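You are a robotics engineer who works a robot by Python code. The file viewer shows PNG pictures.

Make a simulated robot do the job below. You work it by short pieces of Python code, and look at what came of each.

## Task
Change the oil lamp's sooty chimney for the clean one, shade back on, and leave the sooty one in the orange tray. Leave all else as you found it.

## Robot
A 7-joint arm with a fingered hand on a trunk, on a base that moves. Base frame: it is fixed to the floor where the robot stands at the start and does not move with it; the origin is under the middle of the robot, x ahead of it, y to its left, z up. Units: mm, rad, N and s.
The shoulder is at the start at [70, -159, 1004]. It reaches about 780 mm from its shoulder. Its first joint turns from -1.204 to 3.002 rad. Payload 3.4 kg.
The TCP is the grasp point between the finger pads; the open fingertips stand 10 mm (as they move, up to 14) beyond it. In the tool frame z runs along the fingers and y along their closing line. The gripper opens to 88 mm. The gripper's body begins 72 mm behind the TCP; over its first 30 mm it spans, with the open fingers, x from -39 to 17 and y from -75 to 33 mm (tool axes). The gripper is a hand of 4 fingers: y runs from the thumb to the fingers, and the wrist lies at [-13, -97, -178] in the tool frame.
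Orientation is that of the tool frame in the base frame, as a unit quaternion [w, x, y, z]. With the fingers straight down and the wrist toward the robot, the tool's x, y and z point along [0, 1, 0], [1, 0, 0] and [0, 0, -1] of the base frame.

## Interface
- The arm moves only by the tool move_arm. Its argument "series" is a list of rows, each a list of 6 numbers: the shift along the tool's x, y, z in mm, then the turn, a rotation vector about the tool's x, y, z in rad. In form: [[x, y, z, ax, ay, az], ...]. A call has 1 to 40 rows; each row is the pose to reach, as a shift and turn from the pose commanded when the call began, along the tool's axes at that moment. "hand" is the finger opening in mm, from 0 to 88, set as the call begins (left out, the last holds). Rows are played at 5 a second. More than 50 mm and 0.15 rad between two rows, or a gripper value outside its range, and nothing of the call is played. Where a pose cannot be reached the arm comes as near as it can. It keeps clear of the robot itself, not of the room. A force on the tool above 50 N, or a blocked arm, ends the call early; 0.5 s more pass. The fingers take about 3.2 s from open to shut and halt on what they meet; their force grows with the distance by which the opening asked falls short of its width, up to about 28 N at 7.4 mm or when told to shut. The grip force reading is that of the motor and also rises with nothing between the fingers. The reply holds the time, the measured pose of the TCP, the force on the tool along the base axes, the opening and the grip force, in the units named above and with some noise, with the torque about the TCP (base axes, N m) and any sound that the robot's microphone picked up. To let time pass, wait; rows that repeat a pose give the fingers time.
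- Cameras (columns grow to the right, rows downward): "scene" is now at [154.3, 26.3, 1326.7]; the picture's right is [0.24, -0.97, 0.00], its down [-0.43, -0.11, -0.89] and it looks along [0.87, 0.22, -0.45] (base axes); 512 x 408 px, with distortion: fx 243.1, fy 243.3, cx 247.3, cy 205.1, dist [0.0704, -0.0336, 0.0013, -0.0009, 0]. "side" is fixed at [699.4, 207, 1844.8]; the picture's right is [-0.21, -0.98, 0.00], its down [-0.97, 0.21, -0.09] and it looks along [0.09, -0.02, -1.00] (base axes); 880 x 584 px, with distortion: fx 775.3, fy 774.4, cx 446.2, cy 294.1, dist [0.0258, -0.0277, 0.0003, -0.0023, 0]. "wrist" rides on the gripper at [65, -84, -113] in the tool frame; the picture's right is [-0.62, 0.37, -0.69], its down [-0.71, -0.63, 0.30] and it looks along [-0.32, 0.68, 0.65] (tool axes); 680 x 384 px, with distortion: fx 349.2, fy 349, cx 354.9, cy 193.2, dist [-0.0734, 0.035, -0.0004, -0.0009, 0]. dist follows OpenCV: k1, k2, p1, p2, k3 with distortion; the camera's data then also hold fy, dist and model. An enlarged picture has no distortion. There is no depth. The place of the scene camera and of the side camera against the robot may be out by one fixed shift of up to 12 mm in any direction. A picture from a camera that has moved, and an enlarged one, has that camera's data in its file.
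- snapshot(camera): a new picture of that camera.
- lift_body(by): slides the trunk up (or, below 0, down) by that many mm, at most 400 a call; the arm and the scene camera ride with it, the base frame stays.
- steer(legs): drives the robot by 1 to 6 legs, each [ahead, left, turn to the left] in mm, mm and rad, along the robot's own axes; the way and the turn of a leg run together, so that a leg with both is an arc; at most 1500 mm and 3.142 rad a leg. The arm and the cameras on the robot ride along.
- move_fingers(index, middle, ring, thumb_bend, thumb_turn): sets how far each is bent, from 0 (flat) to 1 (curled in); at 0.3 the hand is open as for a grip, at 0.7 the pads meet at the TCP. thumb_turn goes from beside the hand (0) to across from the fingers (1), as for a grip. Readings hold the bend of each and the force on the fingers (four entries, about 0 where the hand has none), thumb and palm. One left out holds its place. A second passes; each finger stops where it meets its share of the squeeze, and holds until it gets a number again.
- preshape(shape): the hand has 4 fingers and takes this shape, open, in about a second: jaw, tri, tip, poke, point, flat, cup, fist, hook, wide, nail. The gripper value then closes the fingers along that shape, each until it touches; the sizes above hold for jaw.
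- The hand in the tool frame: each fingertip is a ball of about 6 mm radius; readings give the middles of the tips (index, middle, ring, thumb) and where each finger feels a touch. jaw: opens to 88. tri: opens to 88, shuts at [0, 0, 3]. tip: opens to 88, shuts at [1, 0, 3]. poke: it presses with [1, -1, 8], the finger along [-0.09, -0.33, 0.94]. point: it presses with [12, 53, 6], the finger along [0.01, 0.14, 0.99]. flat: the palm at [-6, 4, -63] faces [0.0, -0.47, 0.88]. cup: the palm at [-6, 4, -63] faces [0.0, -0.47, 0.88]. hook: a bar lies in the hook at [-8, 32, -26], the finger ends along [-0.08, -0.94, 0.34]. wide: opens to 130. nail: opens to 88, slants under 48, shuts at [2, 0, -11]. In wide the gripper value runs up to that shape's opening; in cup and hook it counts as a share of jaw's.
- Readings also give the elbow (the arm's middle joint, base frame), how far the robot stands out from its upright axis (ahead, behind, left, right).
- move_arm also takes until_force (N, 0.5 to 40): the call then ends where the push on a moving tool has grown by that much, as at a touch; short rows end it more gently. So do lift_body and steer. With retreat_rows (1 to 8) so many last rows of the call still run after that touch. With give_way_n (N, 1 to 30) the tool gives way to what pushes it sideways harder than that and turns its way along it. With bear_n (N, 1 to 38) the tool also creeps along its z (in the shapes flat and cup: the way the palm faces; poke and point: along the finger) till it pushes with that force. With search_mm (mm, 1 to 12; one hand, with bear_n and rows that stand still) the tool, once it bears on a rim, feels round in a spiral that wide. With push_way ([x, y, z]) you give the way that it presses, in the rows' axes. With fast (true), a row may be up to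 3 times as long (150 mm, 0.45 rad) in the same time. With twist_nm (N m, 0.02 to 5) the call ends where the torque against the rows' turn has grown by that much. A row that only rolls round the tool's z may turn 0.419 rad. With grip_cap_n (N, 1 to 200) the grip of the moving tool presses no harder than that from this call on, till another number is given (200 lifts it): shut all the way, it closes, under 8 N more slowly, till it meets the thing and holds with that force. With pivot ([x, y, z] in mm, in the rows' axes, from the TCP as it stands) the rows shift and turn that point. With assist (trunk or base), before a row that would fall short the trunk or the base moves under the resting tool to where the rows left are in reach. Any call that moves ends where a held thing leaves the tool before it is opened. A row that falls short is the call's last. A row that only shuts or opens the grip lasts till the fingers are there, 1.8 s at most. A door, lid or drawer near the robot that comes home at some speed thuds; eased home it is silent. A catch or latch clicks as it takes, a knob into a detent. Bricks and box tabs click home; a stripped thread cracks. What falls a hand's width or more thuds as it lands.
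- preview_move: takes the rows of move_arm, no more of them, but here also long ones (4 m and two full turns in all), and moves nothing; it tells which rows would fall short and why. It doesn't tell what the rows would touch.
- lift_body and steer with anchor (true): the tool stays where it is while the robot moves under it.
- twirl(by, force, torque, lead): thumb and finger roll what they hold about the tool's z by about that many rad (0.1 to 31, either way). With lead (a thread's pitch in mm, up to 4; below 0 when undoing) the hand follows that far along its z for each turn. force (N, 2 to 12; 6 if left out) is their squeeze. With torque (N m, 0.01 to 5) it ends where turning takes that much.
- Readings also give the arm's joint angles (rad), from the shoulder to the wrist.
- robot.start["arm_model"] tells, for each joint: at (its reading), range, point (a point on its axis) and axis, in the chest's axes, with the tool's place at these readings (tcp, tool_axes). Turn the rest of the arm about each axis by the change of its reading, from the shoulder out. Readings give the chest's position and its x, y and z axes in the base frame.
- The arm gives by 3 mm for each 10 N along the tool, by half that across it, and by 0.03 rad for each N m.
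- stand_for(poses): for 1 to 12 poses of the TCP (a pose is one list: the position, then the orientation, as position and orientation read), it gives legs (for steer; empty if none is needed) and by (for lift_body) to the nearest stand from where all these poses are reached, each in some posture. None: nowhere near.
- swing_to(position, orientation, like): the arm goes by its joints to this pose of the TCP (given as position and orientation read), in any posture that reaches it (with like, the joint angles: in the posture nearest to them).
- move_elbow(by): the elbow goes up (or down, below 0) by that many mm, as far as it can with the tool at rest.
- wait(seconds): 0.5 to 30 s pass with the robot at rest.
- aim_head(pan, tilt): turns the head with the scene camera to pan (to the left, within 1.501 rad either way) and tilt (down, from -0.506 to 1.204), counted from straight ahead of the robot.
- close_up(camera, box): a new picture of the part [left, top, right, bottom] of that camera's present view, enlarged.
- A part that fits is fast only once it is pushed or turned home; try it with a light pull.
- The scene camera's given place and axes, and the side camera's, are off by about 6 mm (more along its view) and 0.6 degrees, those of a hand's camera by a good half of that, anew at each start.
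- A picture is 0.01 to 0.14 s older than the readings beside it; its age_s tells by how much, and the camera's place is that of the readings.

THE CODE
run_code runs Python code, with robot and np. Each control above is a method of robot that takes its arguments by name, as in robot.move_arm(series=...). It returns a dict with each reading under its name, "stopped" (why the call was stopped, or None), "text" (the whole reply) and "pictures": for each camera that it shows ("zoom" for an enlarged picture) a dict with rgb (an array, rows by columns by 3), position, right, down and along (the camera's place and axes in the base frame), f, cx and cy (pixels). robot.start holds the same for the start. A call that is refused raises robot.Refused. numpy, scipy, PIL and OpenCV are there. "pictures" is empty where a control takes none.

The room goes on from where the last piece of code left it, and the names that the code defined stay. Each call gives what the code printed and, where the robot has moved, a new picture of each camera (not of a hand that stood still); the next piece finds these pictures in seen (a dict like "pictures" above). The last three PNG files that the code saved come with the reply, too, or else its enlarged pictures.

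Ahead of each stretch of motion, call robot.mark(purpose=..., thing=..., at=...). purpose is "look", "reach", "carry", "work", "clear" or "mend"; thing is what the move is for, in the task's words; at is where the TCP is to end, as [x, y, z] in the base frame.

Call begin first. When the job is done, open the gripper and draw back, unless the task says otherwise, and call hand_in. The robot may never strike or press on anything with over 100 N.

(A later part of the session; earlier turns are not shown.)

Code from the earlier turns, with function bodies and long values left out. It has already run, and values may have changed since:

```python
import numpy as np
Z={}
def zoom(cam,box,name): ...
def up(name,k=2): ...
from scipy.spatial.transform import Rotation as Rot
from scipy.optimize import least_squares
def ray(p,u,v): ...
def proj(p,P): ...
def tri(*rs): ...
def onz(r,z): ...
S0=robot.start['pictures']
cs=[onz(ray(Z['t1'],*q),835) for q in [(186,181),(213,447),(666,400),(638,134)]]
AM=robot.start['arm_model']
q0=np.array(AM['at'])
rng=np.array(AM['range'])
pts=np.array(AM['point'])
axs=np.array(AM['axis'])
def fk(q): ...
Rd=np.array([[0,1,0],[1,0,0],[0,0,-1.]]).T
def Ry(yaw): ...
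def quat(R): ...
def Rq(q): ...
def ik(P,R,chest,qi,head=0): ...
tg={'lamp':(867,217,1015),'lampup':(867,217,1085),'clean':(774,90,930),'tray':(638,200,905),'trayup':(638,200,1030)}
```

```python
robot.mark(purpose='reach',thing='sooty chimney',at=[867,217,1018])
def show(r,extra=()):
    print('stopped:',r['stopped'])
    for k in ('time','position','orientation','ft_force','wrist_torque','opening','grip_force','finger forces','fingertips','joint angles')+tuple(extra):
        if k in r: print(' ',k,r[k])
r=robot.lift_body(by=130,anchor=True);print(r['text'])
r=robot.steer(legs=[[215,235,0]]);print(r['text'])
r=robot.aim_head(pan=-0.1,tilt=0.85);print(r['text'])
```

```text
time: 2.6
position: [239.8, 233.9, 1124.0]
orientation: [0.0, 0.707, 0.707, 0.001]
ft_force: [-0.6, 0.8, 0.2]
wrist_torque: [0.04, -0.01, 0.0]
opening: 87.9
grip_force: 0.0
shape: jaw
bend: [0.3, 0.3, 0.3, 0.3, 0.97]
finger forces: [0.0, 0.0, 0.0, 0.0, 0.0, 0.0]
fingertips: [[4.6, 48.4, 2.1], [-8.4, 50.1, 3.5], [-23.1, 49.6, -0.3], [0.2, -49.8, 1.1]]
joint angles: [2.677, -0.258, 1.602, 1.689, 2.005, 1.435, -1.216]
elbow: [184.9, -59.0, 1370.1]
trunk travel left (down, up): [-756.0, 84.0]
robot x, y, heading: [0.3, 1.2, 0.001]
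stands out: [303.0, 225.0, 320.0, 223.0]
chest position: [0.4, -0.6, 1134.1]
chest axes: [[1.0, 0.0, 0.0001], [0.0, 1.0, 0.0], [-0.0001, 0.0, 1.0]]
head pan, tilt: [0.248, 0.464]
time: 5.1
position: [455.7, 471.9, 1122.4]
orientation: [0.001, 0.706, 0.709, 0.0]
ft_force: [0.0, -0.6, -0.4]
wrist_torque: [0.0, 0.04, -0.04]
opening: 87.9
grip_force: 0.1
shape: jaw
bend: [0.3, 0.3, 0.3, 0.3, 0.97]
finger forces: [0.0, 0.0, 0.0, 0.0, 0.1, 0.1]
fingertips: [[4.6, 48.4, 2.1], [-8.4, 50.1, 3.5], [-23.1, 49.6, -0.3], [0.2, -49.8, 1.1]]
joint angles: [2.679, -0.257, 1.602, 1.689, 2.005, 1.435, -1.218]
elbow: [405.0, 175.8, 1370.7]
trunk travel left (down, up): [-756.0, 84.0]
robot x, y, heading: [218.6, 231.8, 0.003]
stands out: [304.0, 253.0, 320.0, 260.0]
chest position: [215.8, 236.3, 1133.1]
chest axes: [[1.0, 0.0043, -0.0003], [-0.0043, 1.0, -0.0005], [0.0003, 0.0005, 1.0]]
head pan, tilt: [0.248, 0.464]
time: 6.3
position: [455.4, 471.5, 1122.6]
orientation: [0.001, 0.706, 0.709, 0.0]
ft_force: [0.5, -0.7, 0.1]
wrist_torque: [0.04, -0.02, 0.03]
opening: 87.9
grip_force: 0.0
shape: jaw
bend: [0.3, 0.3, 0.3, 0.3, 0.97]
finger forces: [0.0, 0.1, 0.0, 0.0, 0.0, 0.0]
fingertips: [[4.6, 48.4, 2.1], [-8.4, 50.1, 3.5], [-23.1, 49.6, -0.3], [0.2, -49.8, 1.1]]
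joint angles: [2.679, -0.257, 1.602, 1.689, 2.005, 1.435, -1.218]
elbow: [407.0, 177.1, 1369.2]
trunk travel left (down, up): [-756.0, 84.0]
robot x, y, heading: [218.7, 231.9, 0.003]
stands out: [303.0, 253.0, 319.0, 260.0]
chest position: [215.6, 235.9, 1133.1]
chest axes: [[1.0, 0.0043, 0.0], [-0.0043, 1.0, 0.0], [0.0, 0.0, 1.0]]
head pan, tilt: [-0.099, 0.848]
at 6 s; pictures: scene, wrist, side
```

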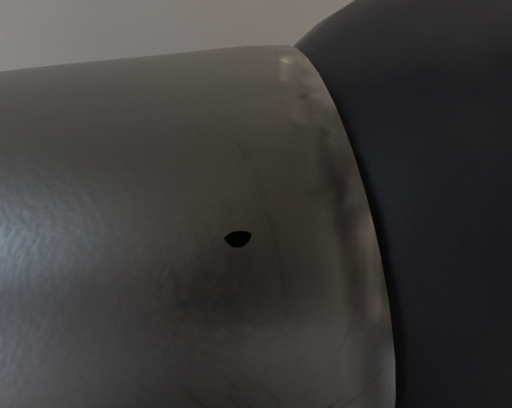

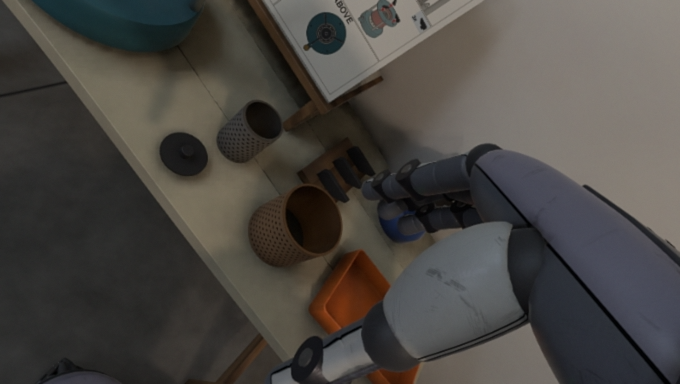

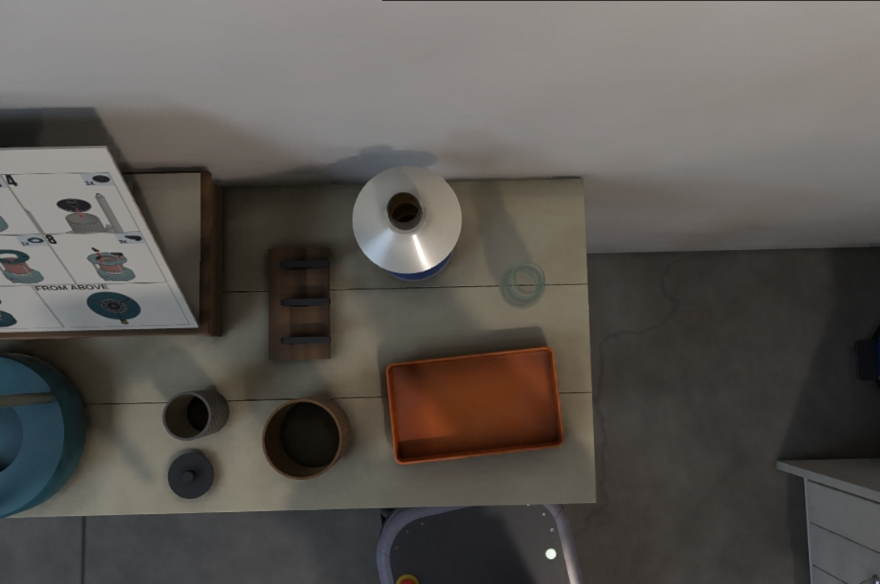

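```python
from scipy.interpolate import CubicSpline
last=r
def rows_to(way,R1=None,step=35,r0=None,ease=True,hold=0,P0=None,R0=None):
    r0=r0 or last
    P0=np.array(r0['position']) if P0 is None else np.array(P0,float)
    R0=Rq(r0['orientation']) if R0 is None else R0
    if R1 is None:R1=R0
    W=np.vstack([P0]+[np.array(w,float) for w in way])
    s=np.r_[0,np.cumsum(np.linalg.norm(np.diff(W,axis=0),axis=1))]
    rv=Rot.from_matrix(R0.T@R1).as_rotvec()
    k=1.4 if ease else 1
    n=int(max(1,np.ceil(k*s[-1]/step),np.ceil(k*np.linalg.norm(rv)/0.12)))
    t=np.arange(1,n+1)/n
    if ease: t=0.3*t+0.7*(1-np.cos(np.pi*t))/2
    out=[]
    for ti in t:
        P=np.array([np.interp(ti*s[-1],s,W[:,j]) for j in range(3)])
        out.append([float(x) for x in np.r_[R0.T@(P-P0),rv*ti]])
    return out+[out[-1]]*hold
def go(way,R1=None,step=35,ease=True,hold=0,**kw):
    global last
    rows=rows_to(way,R1,step,ease=ease,hold=hold)
    last=robot.move_arm(series=rows,**kw); show(last,('elbow','chest position')); 
    if 'sound' in last['text'] or last['stopped']: print(last['text'])
    return last
print(robot.preview_move(series=rows_to([(600,320,1105),(680,255,1095),(750,228,1085),(867,217,1070),(867,217,1015)],Ry(0),45))['text'])
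last=robot.preshape(shape='tri');show(last,('bend',))
go([(600,320,1105),(680,255,1095),(750,228,1085)],Ry(0),45,hand=70)
V1=last
```

```text
every row is in reach
fingertips at the last pose, as now bent (base frame): [[915.0, 221.0, 1013.0], [916.0, 207.0, 1012.0], [916.0, 193.0, 1015.0], [816.0, 216.0, 1014.0]]
stopped: None
  time 7.2
  position [455.4, 471.5, 1122.6]
  orientation [0.001, 0.706, 0.709, 0.0]
  ft_force [0.4, 0.6, -0.1]
  wrist_torque [-0.02, -0.01, 0.0]
  opening 86.1
  grip_force 0.1
  finger forces [0.1, 0.1, 0.1, 0.0, 0.0, 0.0]
  fingertips [[7.3, 49.7, 2.0], [-7.6, 50.6, 3.1], [-21.3, -5.0, -42.6], [0.2, -49.8, 1.1]]
  joint angles [2.679, -0.257, 1.602, 1.689, 2.005, 1.435, -1.218]
  bend [0.31, 0.3, 0.92, 0.3, 0.97]
stopped: None
  time 11.1
  position [750.3, 228.0, 1083.4]
  orientation [0.0, 0.706, 0.709, 0.001]
  ft_force [-0.5, 0.0, -0.6]
  wrist_torque [-0.01, 0.0, 0.02]
  opening 70.1
  grip_force 0.1
  finger forces [0.1, 0.0, 0.0, 0.0, 0.0, 0.0]
  fingertips [[7.1, 40.0, 2.7], [-7.8, 40.8, 2.6], [-20.7, -6.2, -46.8], [-0.5, -42.1, 3.1]]
  joint angles [2.3, 0.469, 1.093, 1.742, 1.573, 1.124, -1.887]
  elbow [489.7, -27.2, 1296.7]
  chest position [216.6, 234.2, 1131.9]
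at 11 s; pictures: scene, wrist, side
```

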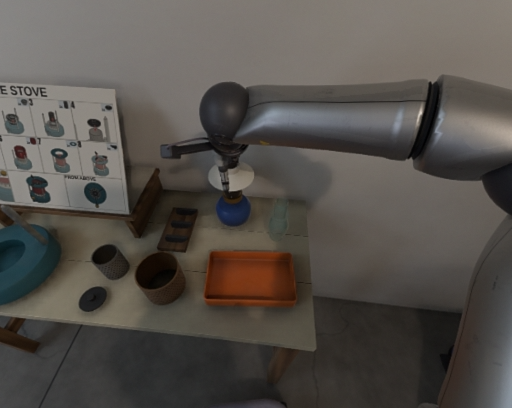

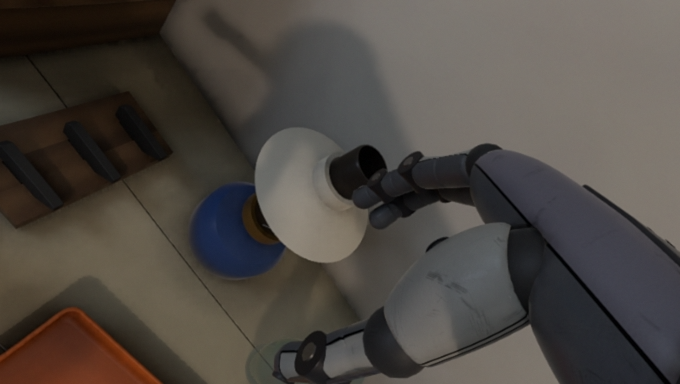

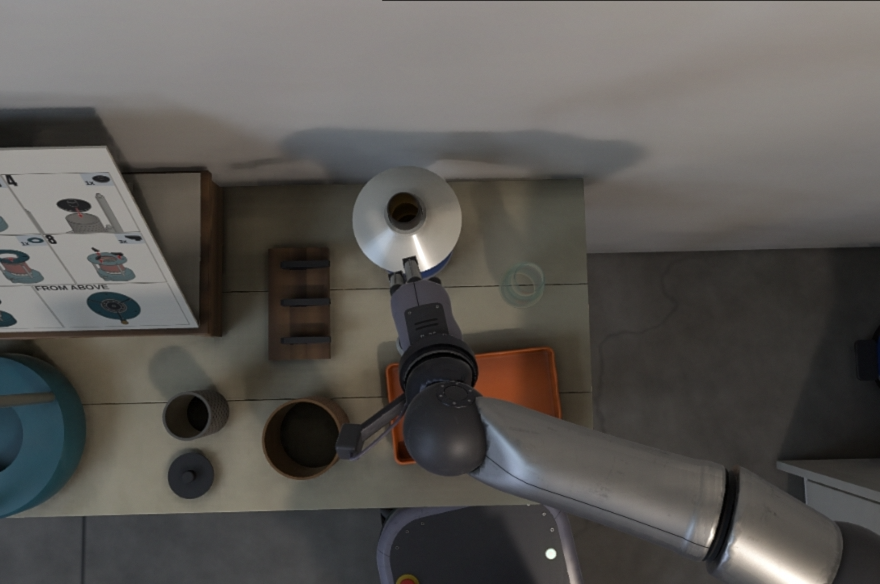

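```python
P1=dict(seen)
zoom('wrist',[180,110,440,290],'w3');up('w3')
zoom('scene',[190,150,300,240],'s3');up('s3')
zoom('side',[330,155,490,305],'d3');up('d3',1)
print({k:v for k,v in Z['w3'].items() if k!='rgb'});print({k:v for k,v in Z['s3'].items() if k!='rgb'})
```

```text
w3 731.8 436.7 177.6 (385, 680, 3)
s3 1109.7 266.1 250.5 (410, 512, 3)
d3 2998.5 579.5 538.1 (580, 880, 3)
{'position': array([ 666.5,  293.5, 1196.9]), 'right': array([ 0.3707, -0.6195,  0.692 ]), 'down': array([-0.6268, -0.7167, -0.3057]), 'along': array([ 0.6853, -0.3204, -0.654 ]), 'f': 731.8, 'cx': 436.7, 'cy': 177.6, 'age_s': 0.025}
{'position': array([ 357.2,  225.3, 1418. ]), 'right': array([-9.490e-02, -9.955e-01, -7.000e-04]), 'down': array([-0.7477,  0.0718, -0.6601]), 'along': array([ 0.6572, -0.0621, -0.7511]), 'f': 1109.7, 'cx': 266.1, 'cy': 250.5, 'age_s': 0.021}
at 11 s; pictures: w3.png, s3.png, d3.png
```

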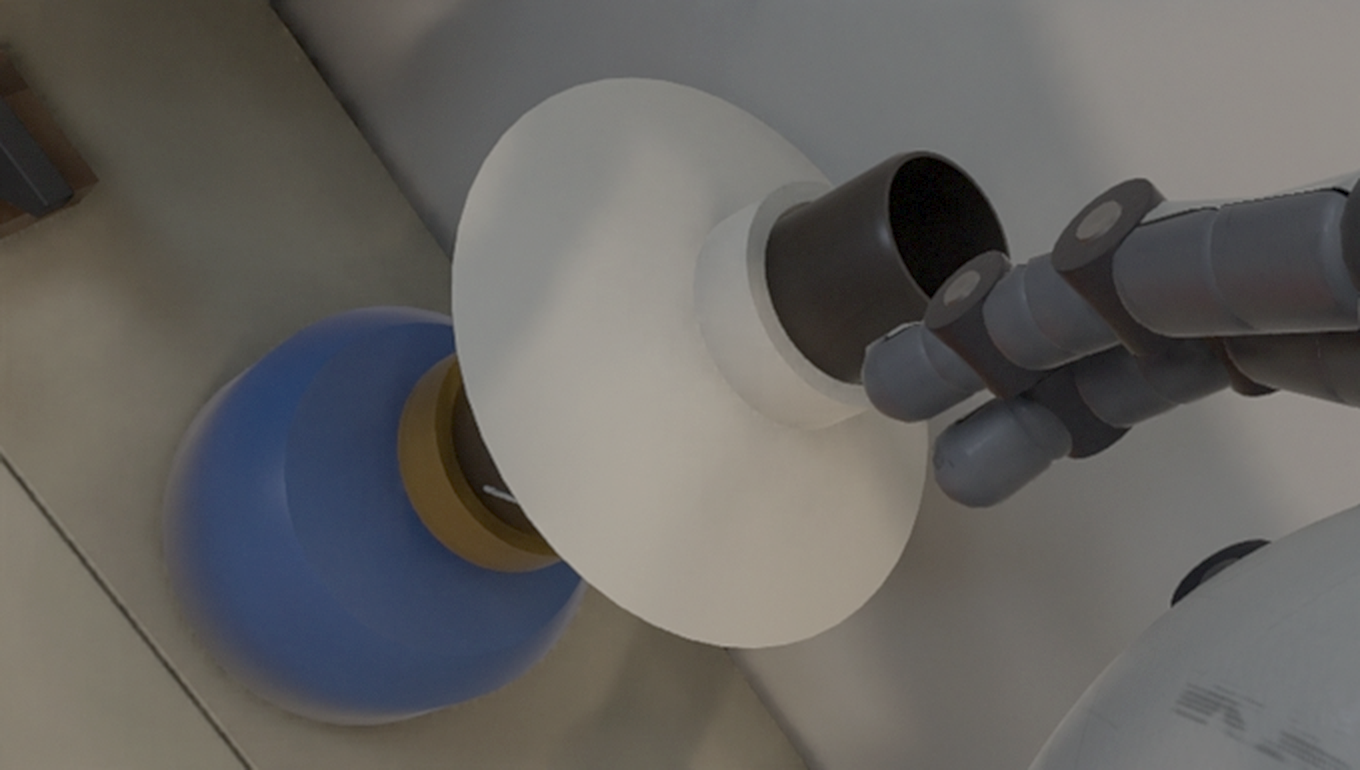

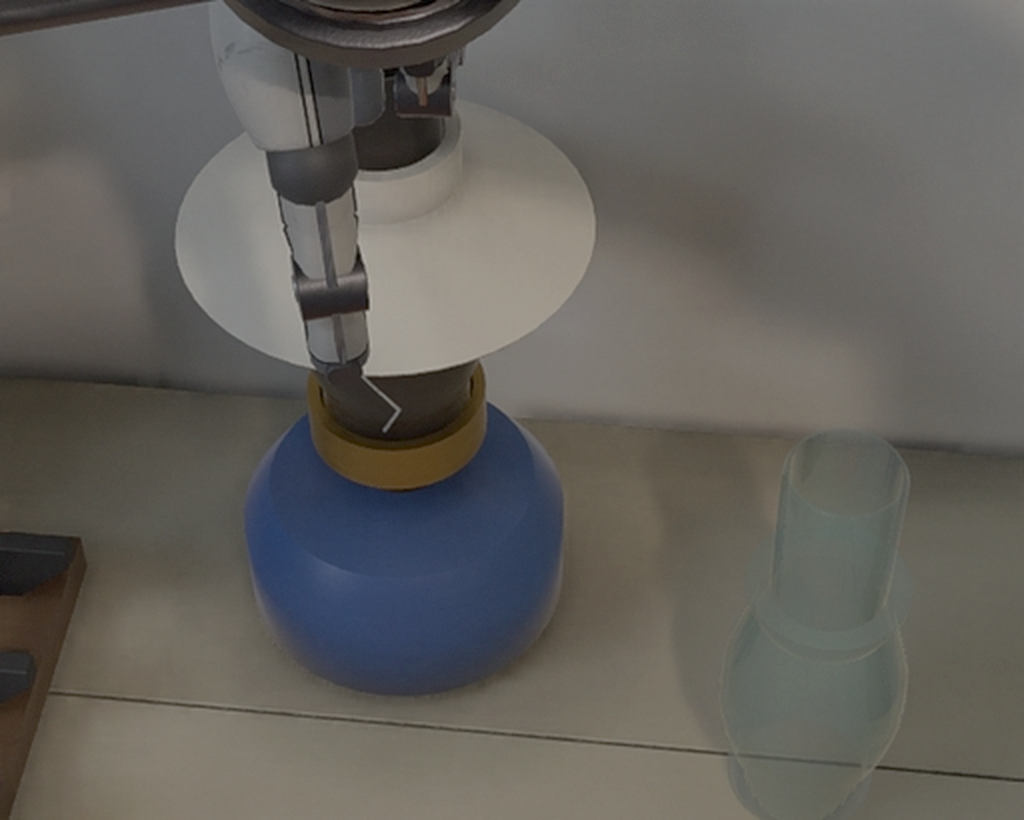

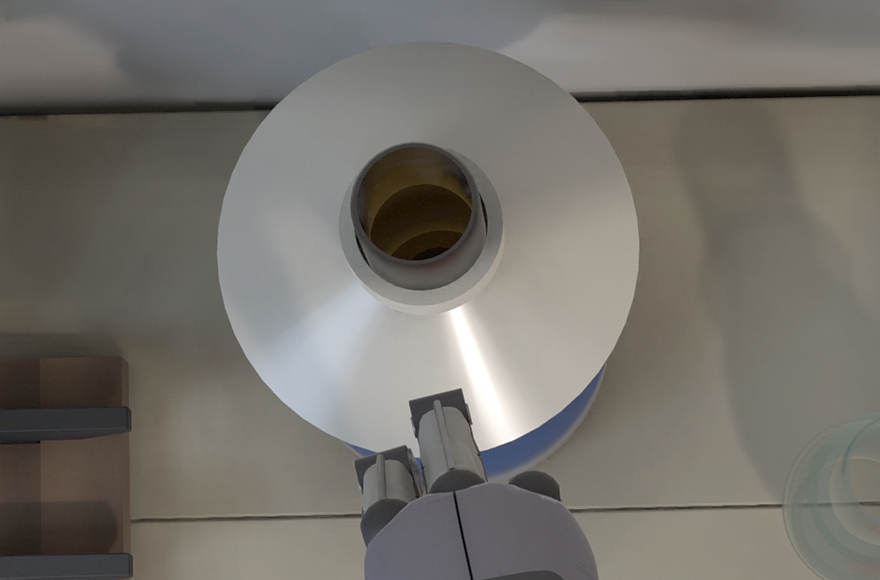

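```python
camof=lambda n: CAM[n]
CAM={'s1':'scene','s3':'scene','a':'scene','t3':'scene','w1':'wrist','w2':'wrist','w3':'wrist','t2':'wrist','b':'side','d3':'side','t1':'side'}
def corr(p,e):
    M=np.array([p['right'],p['down'],p['along']]).T
    M2=M@Rot.from_rotvec(e[3:]).as_matrix()
    q={k:v for k,v in p.items()}; q['position']=np.array(p['position'])+M@e[:3]
    q['right'],q['down'],q['along']=M2.T; return q
H=lambda L:(np.array(L,float)-0.5)/2
F=lambda L:np.array(L,float)
OBS=[
('w3','rim',H([(630,78),(540,105),(475,180),(452,290),(475,420),(530,520),(620,605),(750,648),(850,618),(910,535),(720,101),(800,152)])),
('s3','rim',H([(176,232),(200,172),(596,225),(560,152),(500,112),(560,302),(480,356),(390,372),(270,352),(205,298)])),
('d3','rim',F([(428,41),(218,250),(639,250),(280,102),(577,102),(280,401),(577,400)])),
('s1','rim',H([(298,270),(685,268),(491,360),(400,347),(590,346),(380,202),(600,200)])),
('w1','rim',H([(716,65),(678,130),(700,235),(760,350),(830,430),(915,476),(951,420)])),
('w3','top',H([(918,151),(886,200),(898,258),(965,172),(1000,222)])),
('d3','top',F([(415,142),(351,204),(479,204),(415,266)])),
('s1','top',H([(435,75),(546,75),(491,54),(491,95)])),
('w1','top',H([(1000,61),(1061,178),(1046,105),(1013,133)])),
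('w3','coltop',H([(747,260),(760,210),(800,182),(765,325),(810,380),(860,404)])),
('d3','coltop',F([(339,222),(503,222),(421,305)])),
('s1','coltop',H([(418,164),(564,164),(491,193)])),
('w3','colbot',H([(695,285),(710,230),(715,355),(760,410),(810,429)])),
('s1','colbot',H([(419,207),(563,207),(491,237)])),
('w3','cuptop',H([(435,430),(450,485),(490,530),(540,553),(445,378)])),
('s3','cuptop',H([(308,385),(486,385),(397,449)])),
('s1','cuptop',H([(407,452),(577,452),(491,494)])),
('w3','cupbot',H([(398,450),(415,510),(460,555),(515,572)])),
('s1','cupbot',H([(491,541),(440,532),(545,531)])),
('s3','cupbot',H([(398,489),(350,478),(450,476)])),
('w3','btop',H([(287,470),(305,390),(310,555),(380,625)])),
('s1','btop',H([(491,632),(400,608),(585,608)])),
('s3','btop',H([(400,578),(300,540),(500,545)])),
]
PT=[]  # known 3D points
def tipw(r,i): return np.array(r['position'])+Rq(r['orientation'])@np.array(r['fingertips'][i])
PT+=[('w3',tipw(V1,0),H([908,376]),3),('w3',tipw(V1,1),H([978,463]),3),('s3',tipw(V1,3),H([338,348]),3)]
FREE={'cleantop':[('s1',H([824,516])),('w2',H([981,234])),('b',F([694,412])),('s3',H([846,472]))],
 'corner':[('a',F([493,324])),('w2',H([831,660])),('b',F([869,93]))],
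 'cleanbot':[('w2',H([358,566])),('b',F([661,448]))]}
circ={'rim':(967,63.5),'top':(1035,17.5),'coltop':(1003,23.5),'colbot':(987,23.5),'cuptop':(900,29),'cupbot':(880,29),'btop':(860,44)}
free0={'cleantop':(773,92,949),'corner':(904,-30,797),'cleanbot':(773,92,797)}
th=np.linspace(0,2*np.pi,361)
def ring(c,r): return np.c_[c[0]+r*np.cos(th),c[1]+r*np.sin(th),np.full_like(th,c[2])]
def cdist(uv,q):
    a=uv[:-1];d=uv[1:]-a;out=[]
    for x in q:
        i=np.argmin(np.linalg.norm(a+d/2-x,axis=1)); n=np.array([-d[i,1],d[i,0]])/np.linalg.norm(d[i]); out.append((x-a[i])@n)
    return np.array(out)
def unpack(x):
    E={'scene':x[0:6],'side':x[6:12],'wrist':x[12:18]};L=x[18:20];i=20;C={};Fp={}
    for k in circ: C[k]=x[i:i+2];i+=2
    for k in free0: Fp[k]=x[i:i+3];i+=3
    return E,L,C,Fp
def res(x):
    E,L,C,Fp=unpack(x);o=[]
    cc={n:corr(Z[n],E[CAM[n]]) for n in CAM}
    for n,k,q in OBS: o+=list(cdist(proj(cc[n],ring([*L,C[k][0]],C[k][1])),q)/1.2)
    for n,P,q,s in PT: o+=list((proj(cc[n],P)[0]-q)/s)
    for k,l in FREE.items():
        for n,q in l:o+=list((proj(cc[n],Fp[k])[0]-q)/1.5)
    o+=list((Fp['cleantop']-Fp['cleanbot'])[:2]/0.5)+[(Fp['corner']-Fp['cleanbot'])[2]/0.5]
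    for k,s in (('scene',(7,.008)),('side',(7,.008)),('wrist',(2.5,.005))): o+=list(E[k][:3]/s[0])+list(E[k][3:]/s[1])
    return np.array(o)
x0=np.r_[np.zeros(18),867,217,np.ravel(list(circ.values())),np.ravel(list(free0.values()))]
s=least_squares(res,x0,x_scale='jac');E,L,C,Fp=unpack(s.x)
np.set_printoptions(suppress=True,precision=3)
print(E,L,C,Fp,np.sqrt(np.mean(s.fun**2)),np.abs(s.fun).max())
print(np.sqrt(np.diag(np.linalg.inv(s.jac.T@s.jac)))[18:24])
for n,P,q,sg in PT: print(n,proj(Z[n],P),proj(corr(Z[n],E[CAM[n]]),P),q)
```

```text
{'scene': array([ 5.305, -6.04 ,  3.373, -0.001, -0.001, -0.01 ]), 'side': array([ 1.631, -1.882, -9.956, -0.001, -0.003,  0.005]), 'wrist': array([-2.23 , -1.991, -0.358,  0.004,  0.001, -0.001])} [870.996 217.513] {'rim': array([969.27 ,  63.268]), 'top': array([1036.973,   17.34 ]), 'coltop': array([1007.082,   23.39 ]), 'colbot': array([991.546,  23.791]), 'cuptop': array([899.792,  28.938]), 'cupbot': array([881.564,  29.091]), 'btop': array([856.121,  44.618])} {'cleantop': array([776.188,  91.981, 951.784]), 'corner': array([907.072, -30.051, 801.128]), 'cleanbot': array([776.429,  91.551, 801.181])} 0.7074804688589408 2.8731977440465766
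[0.884 0.651 1.13  0.215 1.005 0.144]
w3 [[443.185 176.18 ]] [[451.375 186.984]] [453.75 187.75]
w3 [[481.041 216.273]] [[488.858 226.818]] [488.75 231.25]
s3 [[185.686 160.333]] [[175.089 171.036]] [168.75 173.75]
at 11 s; pictures: none, as the robot has not moved
```

```python
cw=lambda n: corr(Z[n],E[CAM[n]])
Pk,_=tri(ray(cw('w3'),1225/2,578/2),ray(cw('s3'),397/2,100/2));print('ring knuckle',Rq(V1['orientation']).T@(Pk-np.array(V1['position'])),_)
robot.mark(purpose='reach',thing='sooty chimney',at=[871,217.7,1025])
go([(830,220,1078),(862,218,1068),(871,217.7,1055),(871,217.7,1025)],Ry(0),22,hand=58,hold=2)
V2=last
def zm(cam,box,n,k=2):
    zoom(cam,box,n);up(n,k);CAM[n]=cam
zm('wrist',[150,150,480,384],'w4');zm('scene',[190,140,280,230],'s4')
```

```text
ring knuckle [-13.995   9.084 -30.907] [7.5, 7.5]
stopped: None
  time 14.0
  position [870.0, 216.6, 1027.7]
  orientation [-0.001, 0.709, 0.706, 0.0]
  ft_force [1.5, 0.3, 0.3]
  wrist_torque [0.03, 0.0, 0.0]
  opening 56.5
  grip_force 0.1
  finger forces [0.1, 0.0, 0.0, 0.0, 0.0, 0.0]
  fingertips [[7.3, 34.8, 3.3], [-6.1, 35.7, 3.5], [-21.4, -5.3, -44.9], [0.3, -37.3, 2.8]]
  joint angles [2.005, 0.278, 1.066, 1.175, 1.59, 0.981, -2.19]
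  elbow [545.2, 27.5, 1236.9]
  chest position [217.0, 234.3, 1131.9]
w4 556.2 406.0 70.1 (385, 680, 3)
s4 1110.6 311.5 296.0 (410, 512, 3)
at 14 s; pictures: scene, wrist, side, w4.png, s4.png
```

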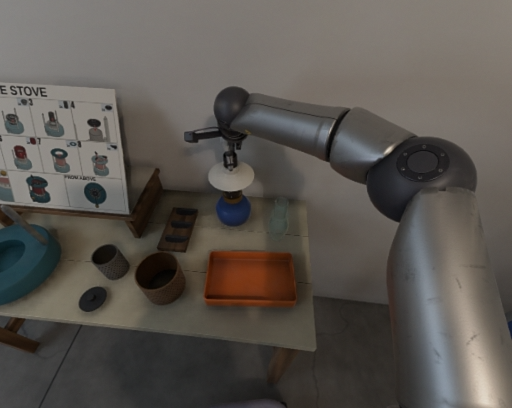

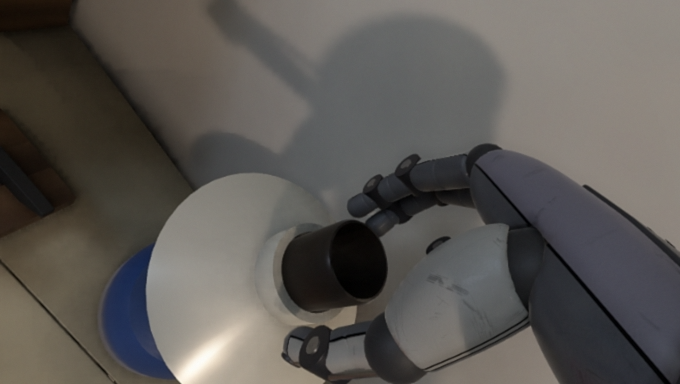

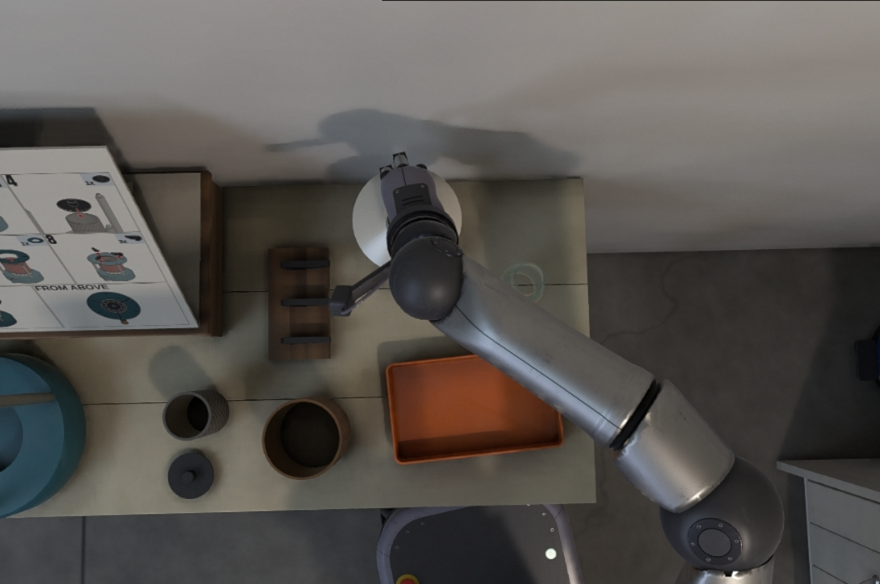

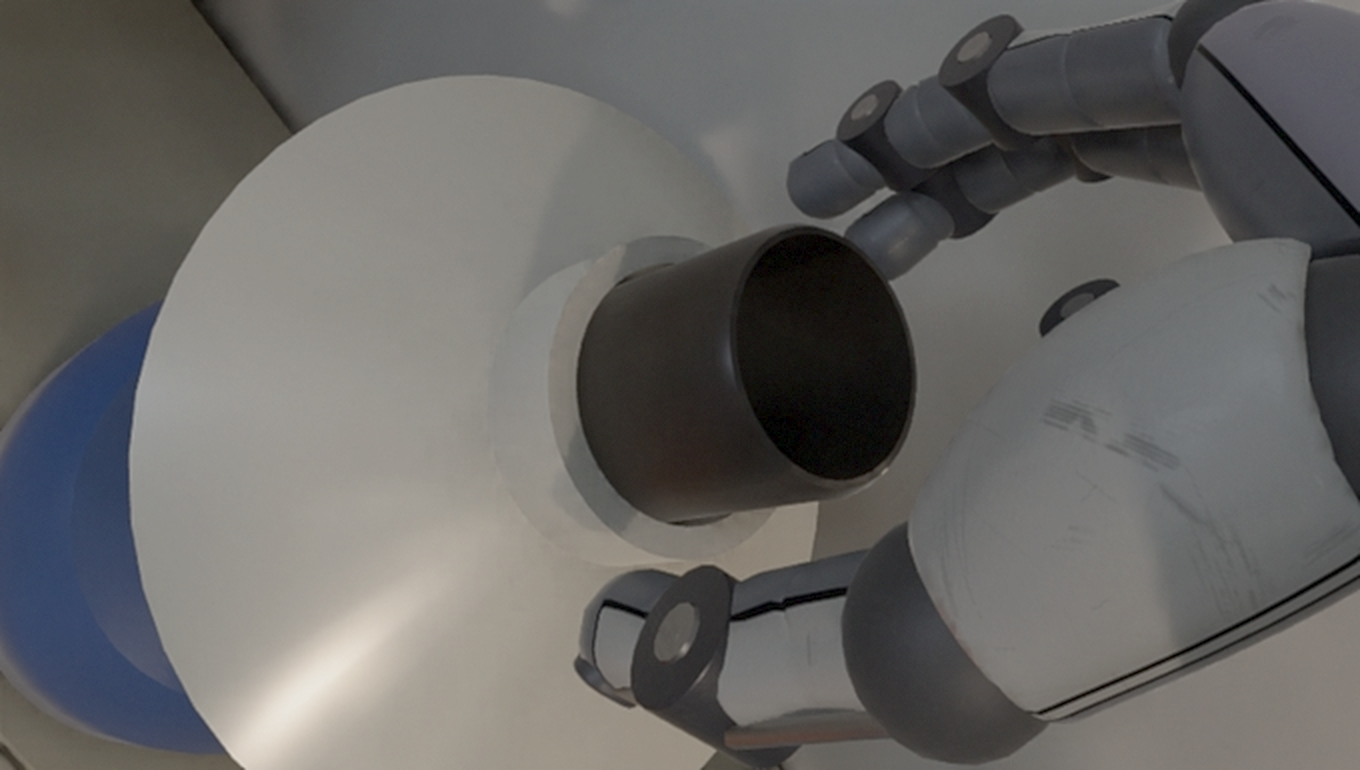

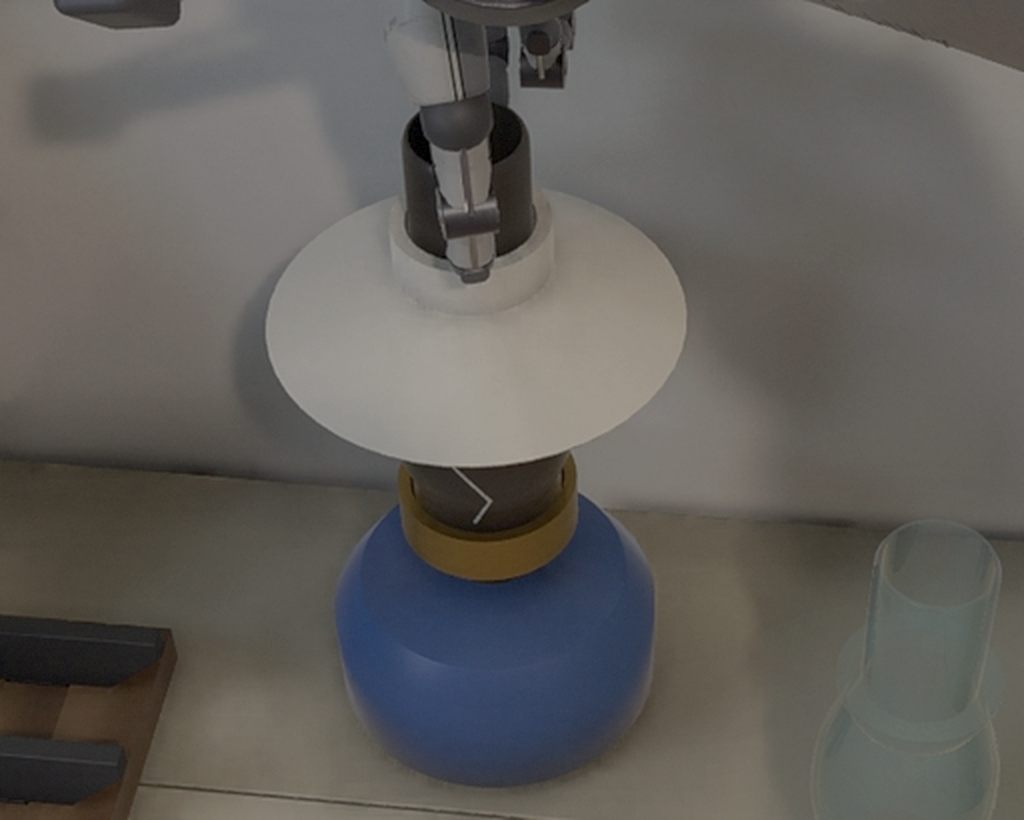

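```python
OBS+=[('w4','rim',H([(480,74),(380,90),(290,137),(200,235),(150,340),(129,460),(145,610),(200,722),(600,98),(680,150),(817,530)])),
('w4','top',H([(800,224),(745,272),(730,340),(745,410),(790,467),(840,483),(895,452),(917,375),(895,298),(850,243)])),
('w4','coltop',H([(548,375),(570,295),(660,236),(565,465),(620,535),(700,559),(750,538)])),
('s4','rim',H([(266,322),(687,315),(478,466),(330,226),(620,218),(340,436),(620,428)])),
('s4','cuptop',H([(398,478),(577,478),(488,542)])),
('s4','top',H([(402,142),(530,142)])),
]
PT+=[('w4',tipw(V2,0),H([824,182]),2.5),('w4',tipw(V2,1),H([879,246]),3),('s4',tipw(V2,3),H([471,252]),2)]
FREE['cleantop']+=[('s4',H([937,562]))]
s=least_squares(res,s.x,x_scale='jac');E,L,C,Fp=unpack(s.x)
print(E,L,C,Fp,np.sqrt(np.mean(s.fun**2)),np.abs(s.fun).max())
for n,P,q,sg in PT: print(n,proj(Z[n],P),proj(corr(Z[n],E[CAM[n]]),P),q)
def fitc(n,q,r,c0,fixz=False):
    p=cw(n)
    f=(lambda c:cdist(proj(p,ring([c[0],c[1],c0[2]],r)),q)) if fixz else (lambda c:cdist(proj(p,ring(c,r)),q))
    t=least_squares(f,np.array(c0[:2] if fixz else c0,float)); return t.x.round(1),round(np.sqrt(np.mean(t.fun**2)),2)
for n,k,q in OBS[-6:]: print(n,k,fitc(n,q,C[k][1],[*L,C[k][0]],True))
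print(Z['w4']['position'],np.array(V2['position'])+Rq(V2['orientation'])@[65,-84,-113])
print(robot.snapshot(camera='wrist')['text'])
```

```text
{'scene': array([ 5.595, -5.83 ,  7.89 ,  0.001, -0.003, -0.01 ]), 'side': array([ 0.067, -0.853, -5.65 , -0.001, -0.002,  0.004]), 'wrist': array([-2.816, -2.269,  0.844,  0.005,  0.004, -0.002])} [869.264 218.365] {'rim': array([971.931,  62.716]), 'top': array([1038.675,   16.97 ]), 'coltop': array([1009.328,   23.356]), 'colbot': array([994.148,  23.503]), 'cuptop': array([903.68,  28.51]), 'cupbot': array([884.462,  27.784]), 'btop': array([859.373,  43.281])} {'cleantop': array([775.265,  93.59 , 954.238]), 'corner': array([905.291, -27.625, 804.852]), 'cleanbot': array([775.408,  93.021, 804.763])} 0.9176950640795645 3.3551543692483716
w3 [[443.185 176.18 ]] [[451.881 189.491]] [453.75 187.75]
w3 [[481.041 216.273]] [[489.506 229.574]] [488.75 231.25]
s3 [[185.686 160.333]] [[175.813 172.678]] [168.75 173.75]
w4 [[405.462  76.51 ]] [[412.164  86.76 ]] [411.75  90.75]
w4 [[431.523 104.002]] [[438.05  114.232]] [439.25 122.75]
s4 [[244.808 119.607]] [[238.999 128.552]] [235.25 125.75]
w4 rim (array([869. , 218.1]), np.float64(1.04))
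w4 top (array([869.3, 218.4]), np.float64(1.32))
w4 coltop (array([868.9, 218.3]), np.float64(0.34))
s4 rim (array([868.8, 218.3]), np.float64(0.64))
s4 cuptop (array([868.6, 218.1]), np.float64(0.35))
s4 top (array([865.4, 218.5]), np.float64(1.16))
[ 786.   282.9 1141.1] [ 786.436  281.795 1140.91 ]
taken
at 14 s; pictures: none, as the robot has not moved
```

```python
go([(869.5,218.2,1025.5)],None,20,hand=0,grip_cap_n=10,hold=7)
V3=last;print(last['text'])
zm('wrist',[150,150,480,384],'w5');zm('scene',[190,140,280,230],'s5')
```

```text
stopped: None
  time 16.2
  position [869.3, 218.5, 1024.5]
  orientation [-0.002, 0.709, 0.706, -0.001]
  ft_force [0.6, 0.5, -0.7]
  wrist_torque [0.03, 0.02, 0.0]
  opening 29.2
  grip_force 7.0
  finger forces [3.4, 4.0, 0.0, 0.0, 7.0, 0.0]
  fingertips [[7.2, 19.2, 3.2], [-7.4, 20.1, 2.9], [-20.9, -6.5, -51.1], [0.5, -22.2, 1.8]]
  joint angles [2.002, 0.274, 1.063, 1.178, 1.585, 0.977, -2.18]
  elbow [543.9, 27.0, 1235.4]
  chest position [218.3, 234.7, 1133.4]
time: 16.2
position: [869.3, 218.5, 1024.5]
orientation: [-0.002, 0.709, 0.706, -0.001]
ft_force: [0.6, 0.5, -0.7]
mean force: [0.26, 0.04, -0.08]
wrist_torque: [0.03, 0.02, 0.0]
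opening: 29.2
grip_force: 7.0
shape: tri
bend: [0.58, 0.57, 0.99, 0.56, 1.0]
finger forces: [3.4, 4.0, 0.0, 0.0, 7.0, 0.0]
fingertips: [[7.2, 19.2, 3.2], [-7.4, 20.1, 2.9], [-20.9, -6.5, -51.1], [0.5, -22.2, 1.8]]
touch: [[5.8, 16.3, 3.2], [-6.0, 17.5, 3.2], -, [1.8, -18.2, 1.4]]
joint angles: [2.002, 0.274, 1.063, 1.178, 1.585, 0.977, -2.18]
elbow: [543.9, 27.0, 1235.4]
joints allow a turn about the tool's z of: [1.047, -0.524]
trunk travel left (down, up): [-756.0, 84.0]
robot x, y, heading: [218.7, 231.9, 0.003]
stands out: [705.0, 253.0, 260.0, 289.0]
chest position: [218.3, 234.7, 1133.4]
chest axes: [[1.0, 0.0043, -0.0011], [-0.0043, 1.0, 0.0008], [0.0011, -0.0008, 1.0]]
head pan, tilt: [-0.099, 0.848]
w5 556.2 406.0 70.1 (385, 680, 3)
s5 1110.6 311.5 296.0 (410, 512, 3)
at 16 s; pictures: scene, wrist, side, w5.png, s5.png
```

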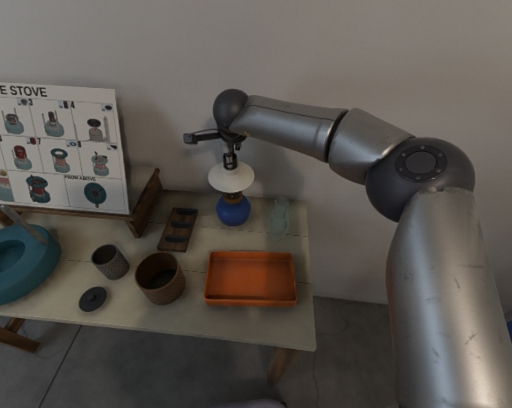

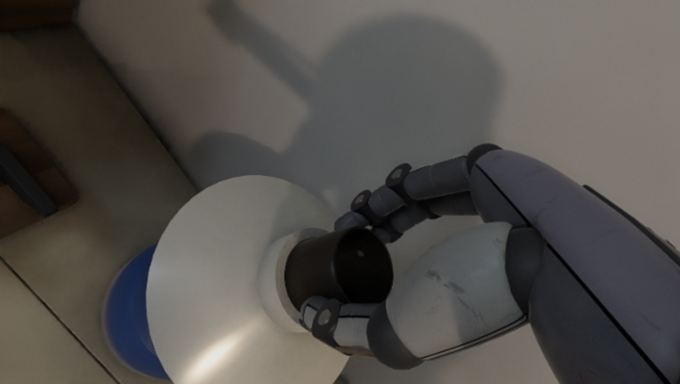

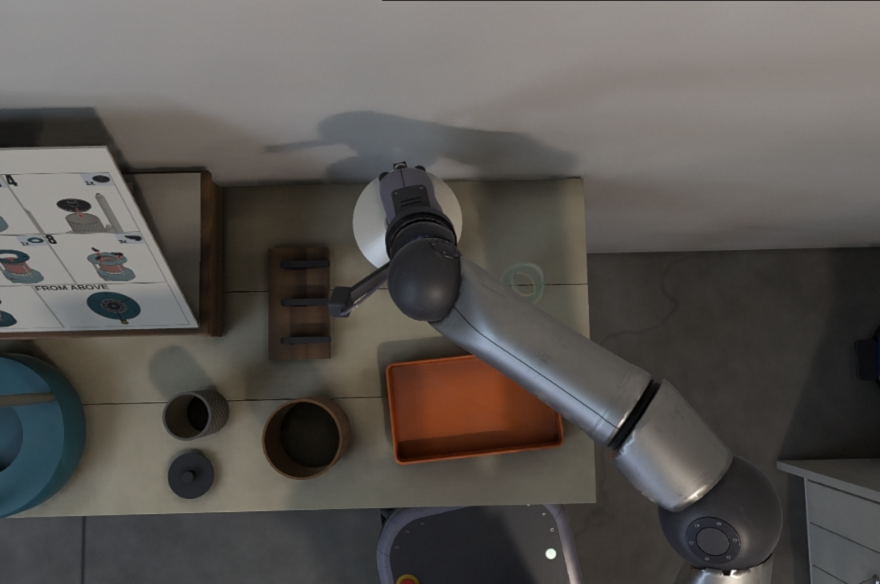

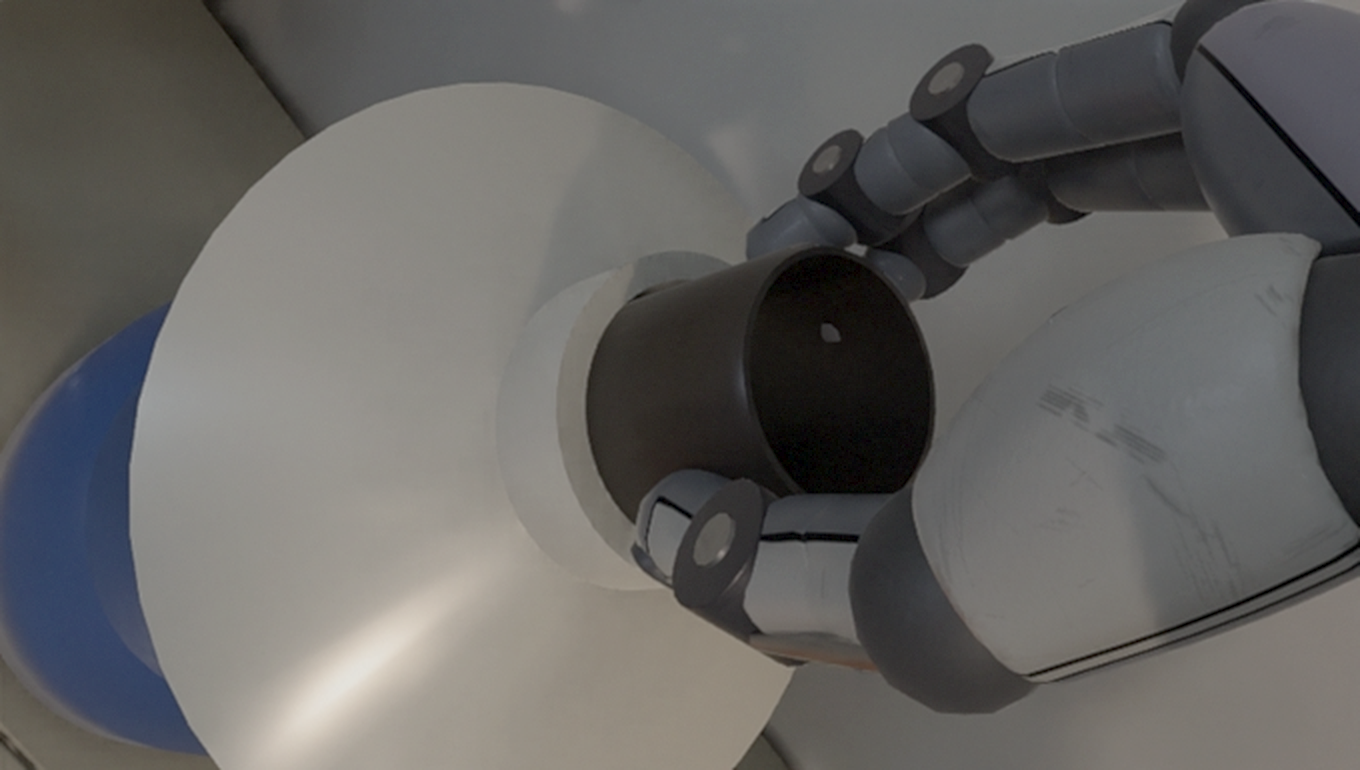

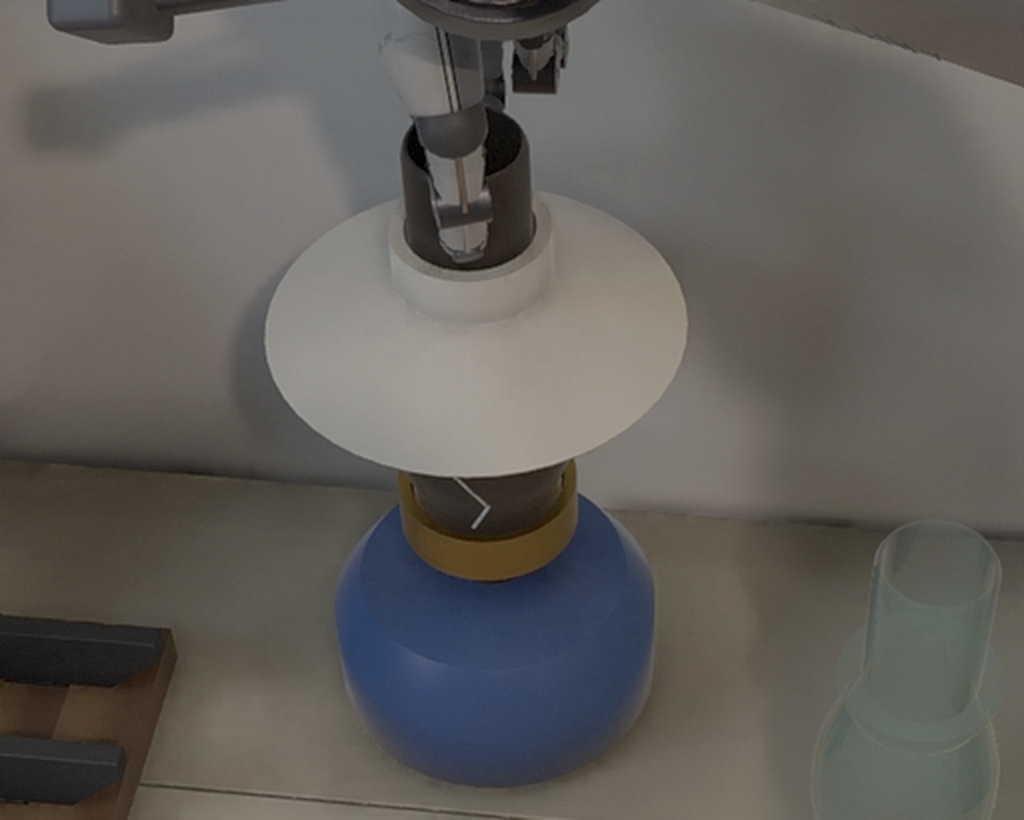

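```python
robot.mark(purpose='carry',thing='sooty chimney',at=[641,205,946])
go([(870,218.5,1072)],None,10,hold=2,until_force=8)
V4=last;print(last['text'])
zm('wrist',[100,150,430,384],'w6');zm('scene',[190,135,280,225],'s6')
```

```text
stopped: None
  time 18.8
  position [871.3, 218.5, 1071.2]
  orientation [-0.001, 0.709, 0.706, 0.0]
  ft_force [0.6, -0.2, -1.4]
  wrist_torque [-0.01, -0.03, 0.0]
  opening 26.8
  grip_force 10.4
  finger forces [5.0, 5.4, 0.1, 0.0, 9.2, 0.0]
  fingertips [[8.5, 18.4, 4.3], [-7.8, 18.2, 3.0], [-20.9, -3.3, -54.8], [0.7, -22.1, 2.6]]
  joint angles [2.053, 0.26, 1.114, 1.107, 1.653, 1.059, -2.271]
  elbow [539.7, 30.8, 1248.6]
  chest position [218.4, 234.7, 1133.4]
time: 18.8
position: [871.3, 218.5, 1071.2]
orientation: [-0.001, 0.709, 0.706, 0.0]
ft_force: [0.6, -0.2, -1.4]
mean force: [0.28, -0.17, -1.33]
wrist_torque: [-0.01, -0.03, 0.0]
opening: 26.8
grip_force: 10.4
shape: tri
bend: [0.57, 0.58, 1.0, 0.56, 1.0]
finger forces: [5.0, 5.4, 0.1, 0.0, 9.2, 0.0]
fingertips: [[8.5, 18.4, 4.3], [-7.8, 18.2, 3.0], [-20.9, -3.3, -54.8], [0.7, -22.1, 2.6]]
touch: [[5.9, 16.8, 4.4], [-5.8, 15.6, 2.6], -, [0.9, -17.9, 2.9]]
joint angles: [2.053, 0.26, 1.114, 1.107, 1.653, 1.059, -2.271]
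elbow: [539.7, 30.8, 1248.6]
joints allow a turn about the tool's z of: [0.873, -0.524]
trunk travel left (down, up): [-756.0, 84.0]
robot x, y, heading: [218.7, 231.9, 0.003]
stands out: [705.0, 253.0, 260.0, 284.0]
chest position: [218.4, 234.7, 1133.4]
chest axes: [[1.0, 0.0043, -0.0012], [-0.0043, 1.0, 0.0007], [0.0012, -0.0007, 1.0]]
head pan, tilt: [-0.099, 0.848]
w6 553.8 488.4 70.4 (385, 680, 3)
s6 1110.6 311.5 318.6 (410, 512, 3)
at 19 s; pictures: scene, wrist, side, w6.png, s6.png
```

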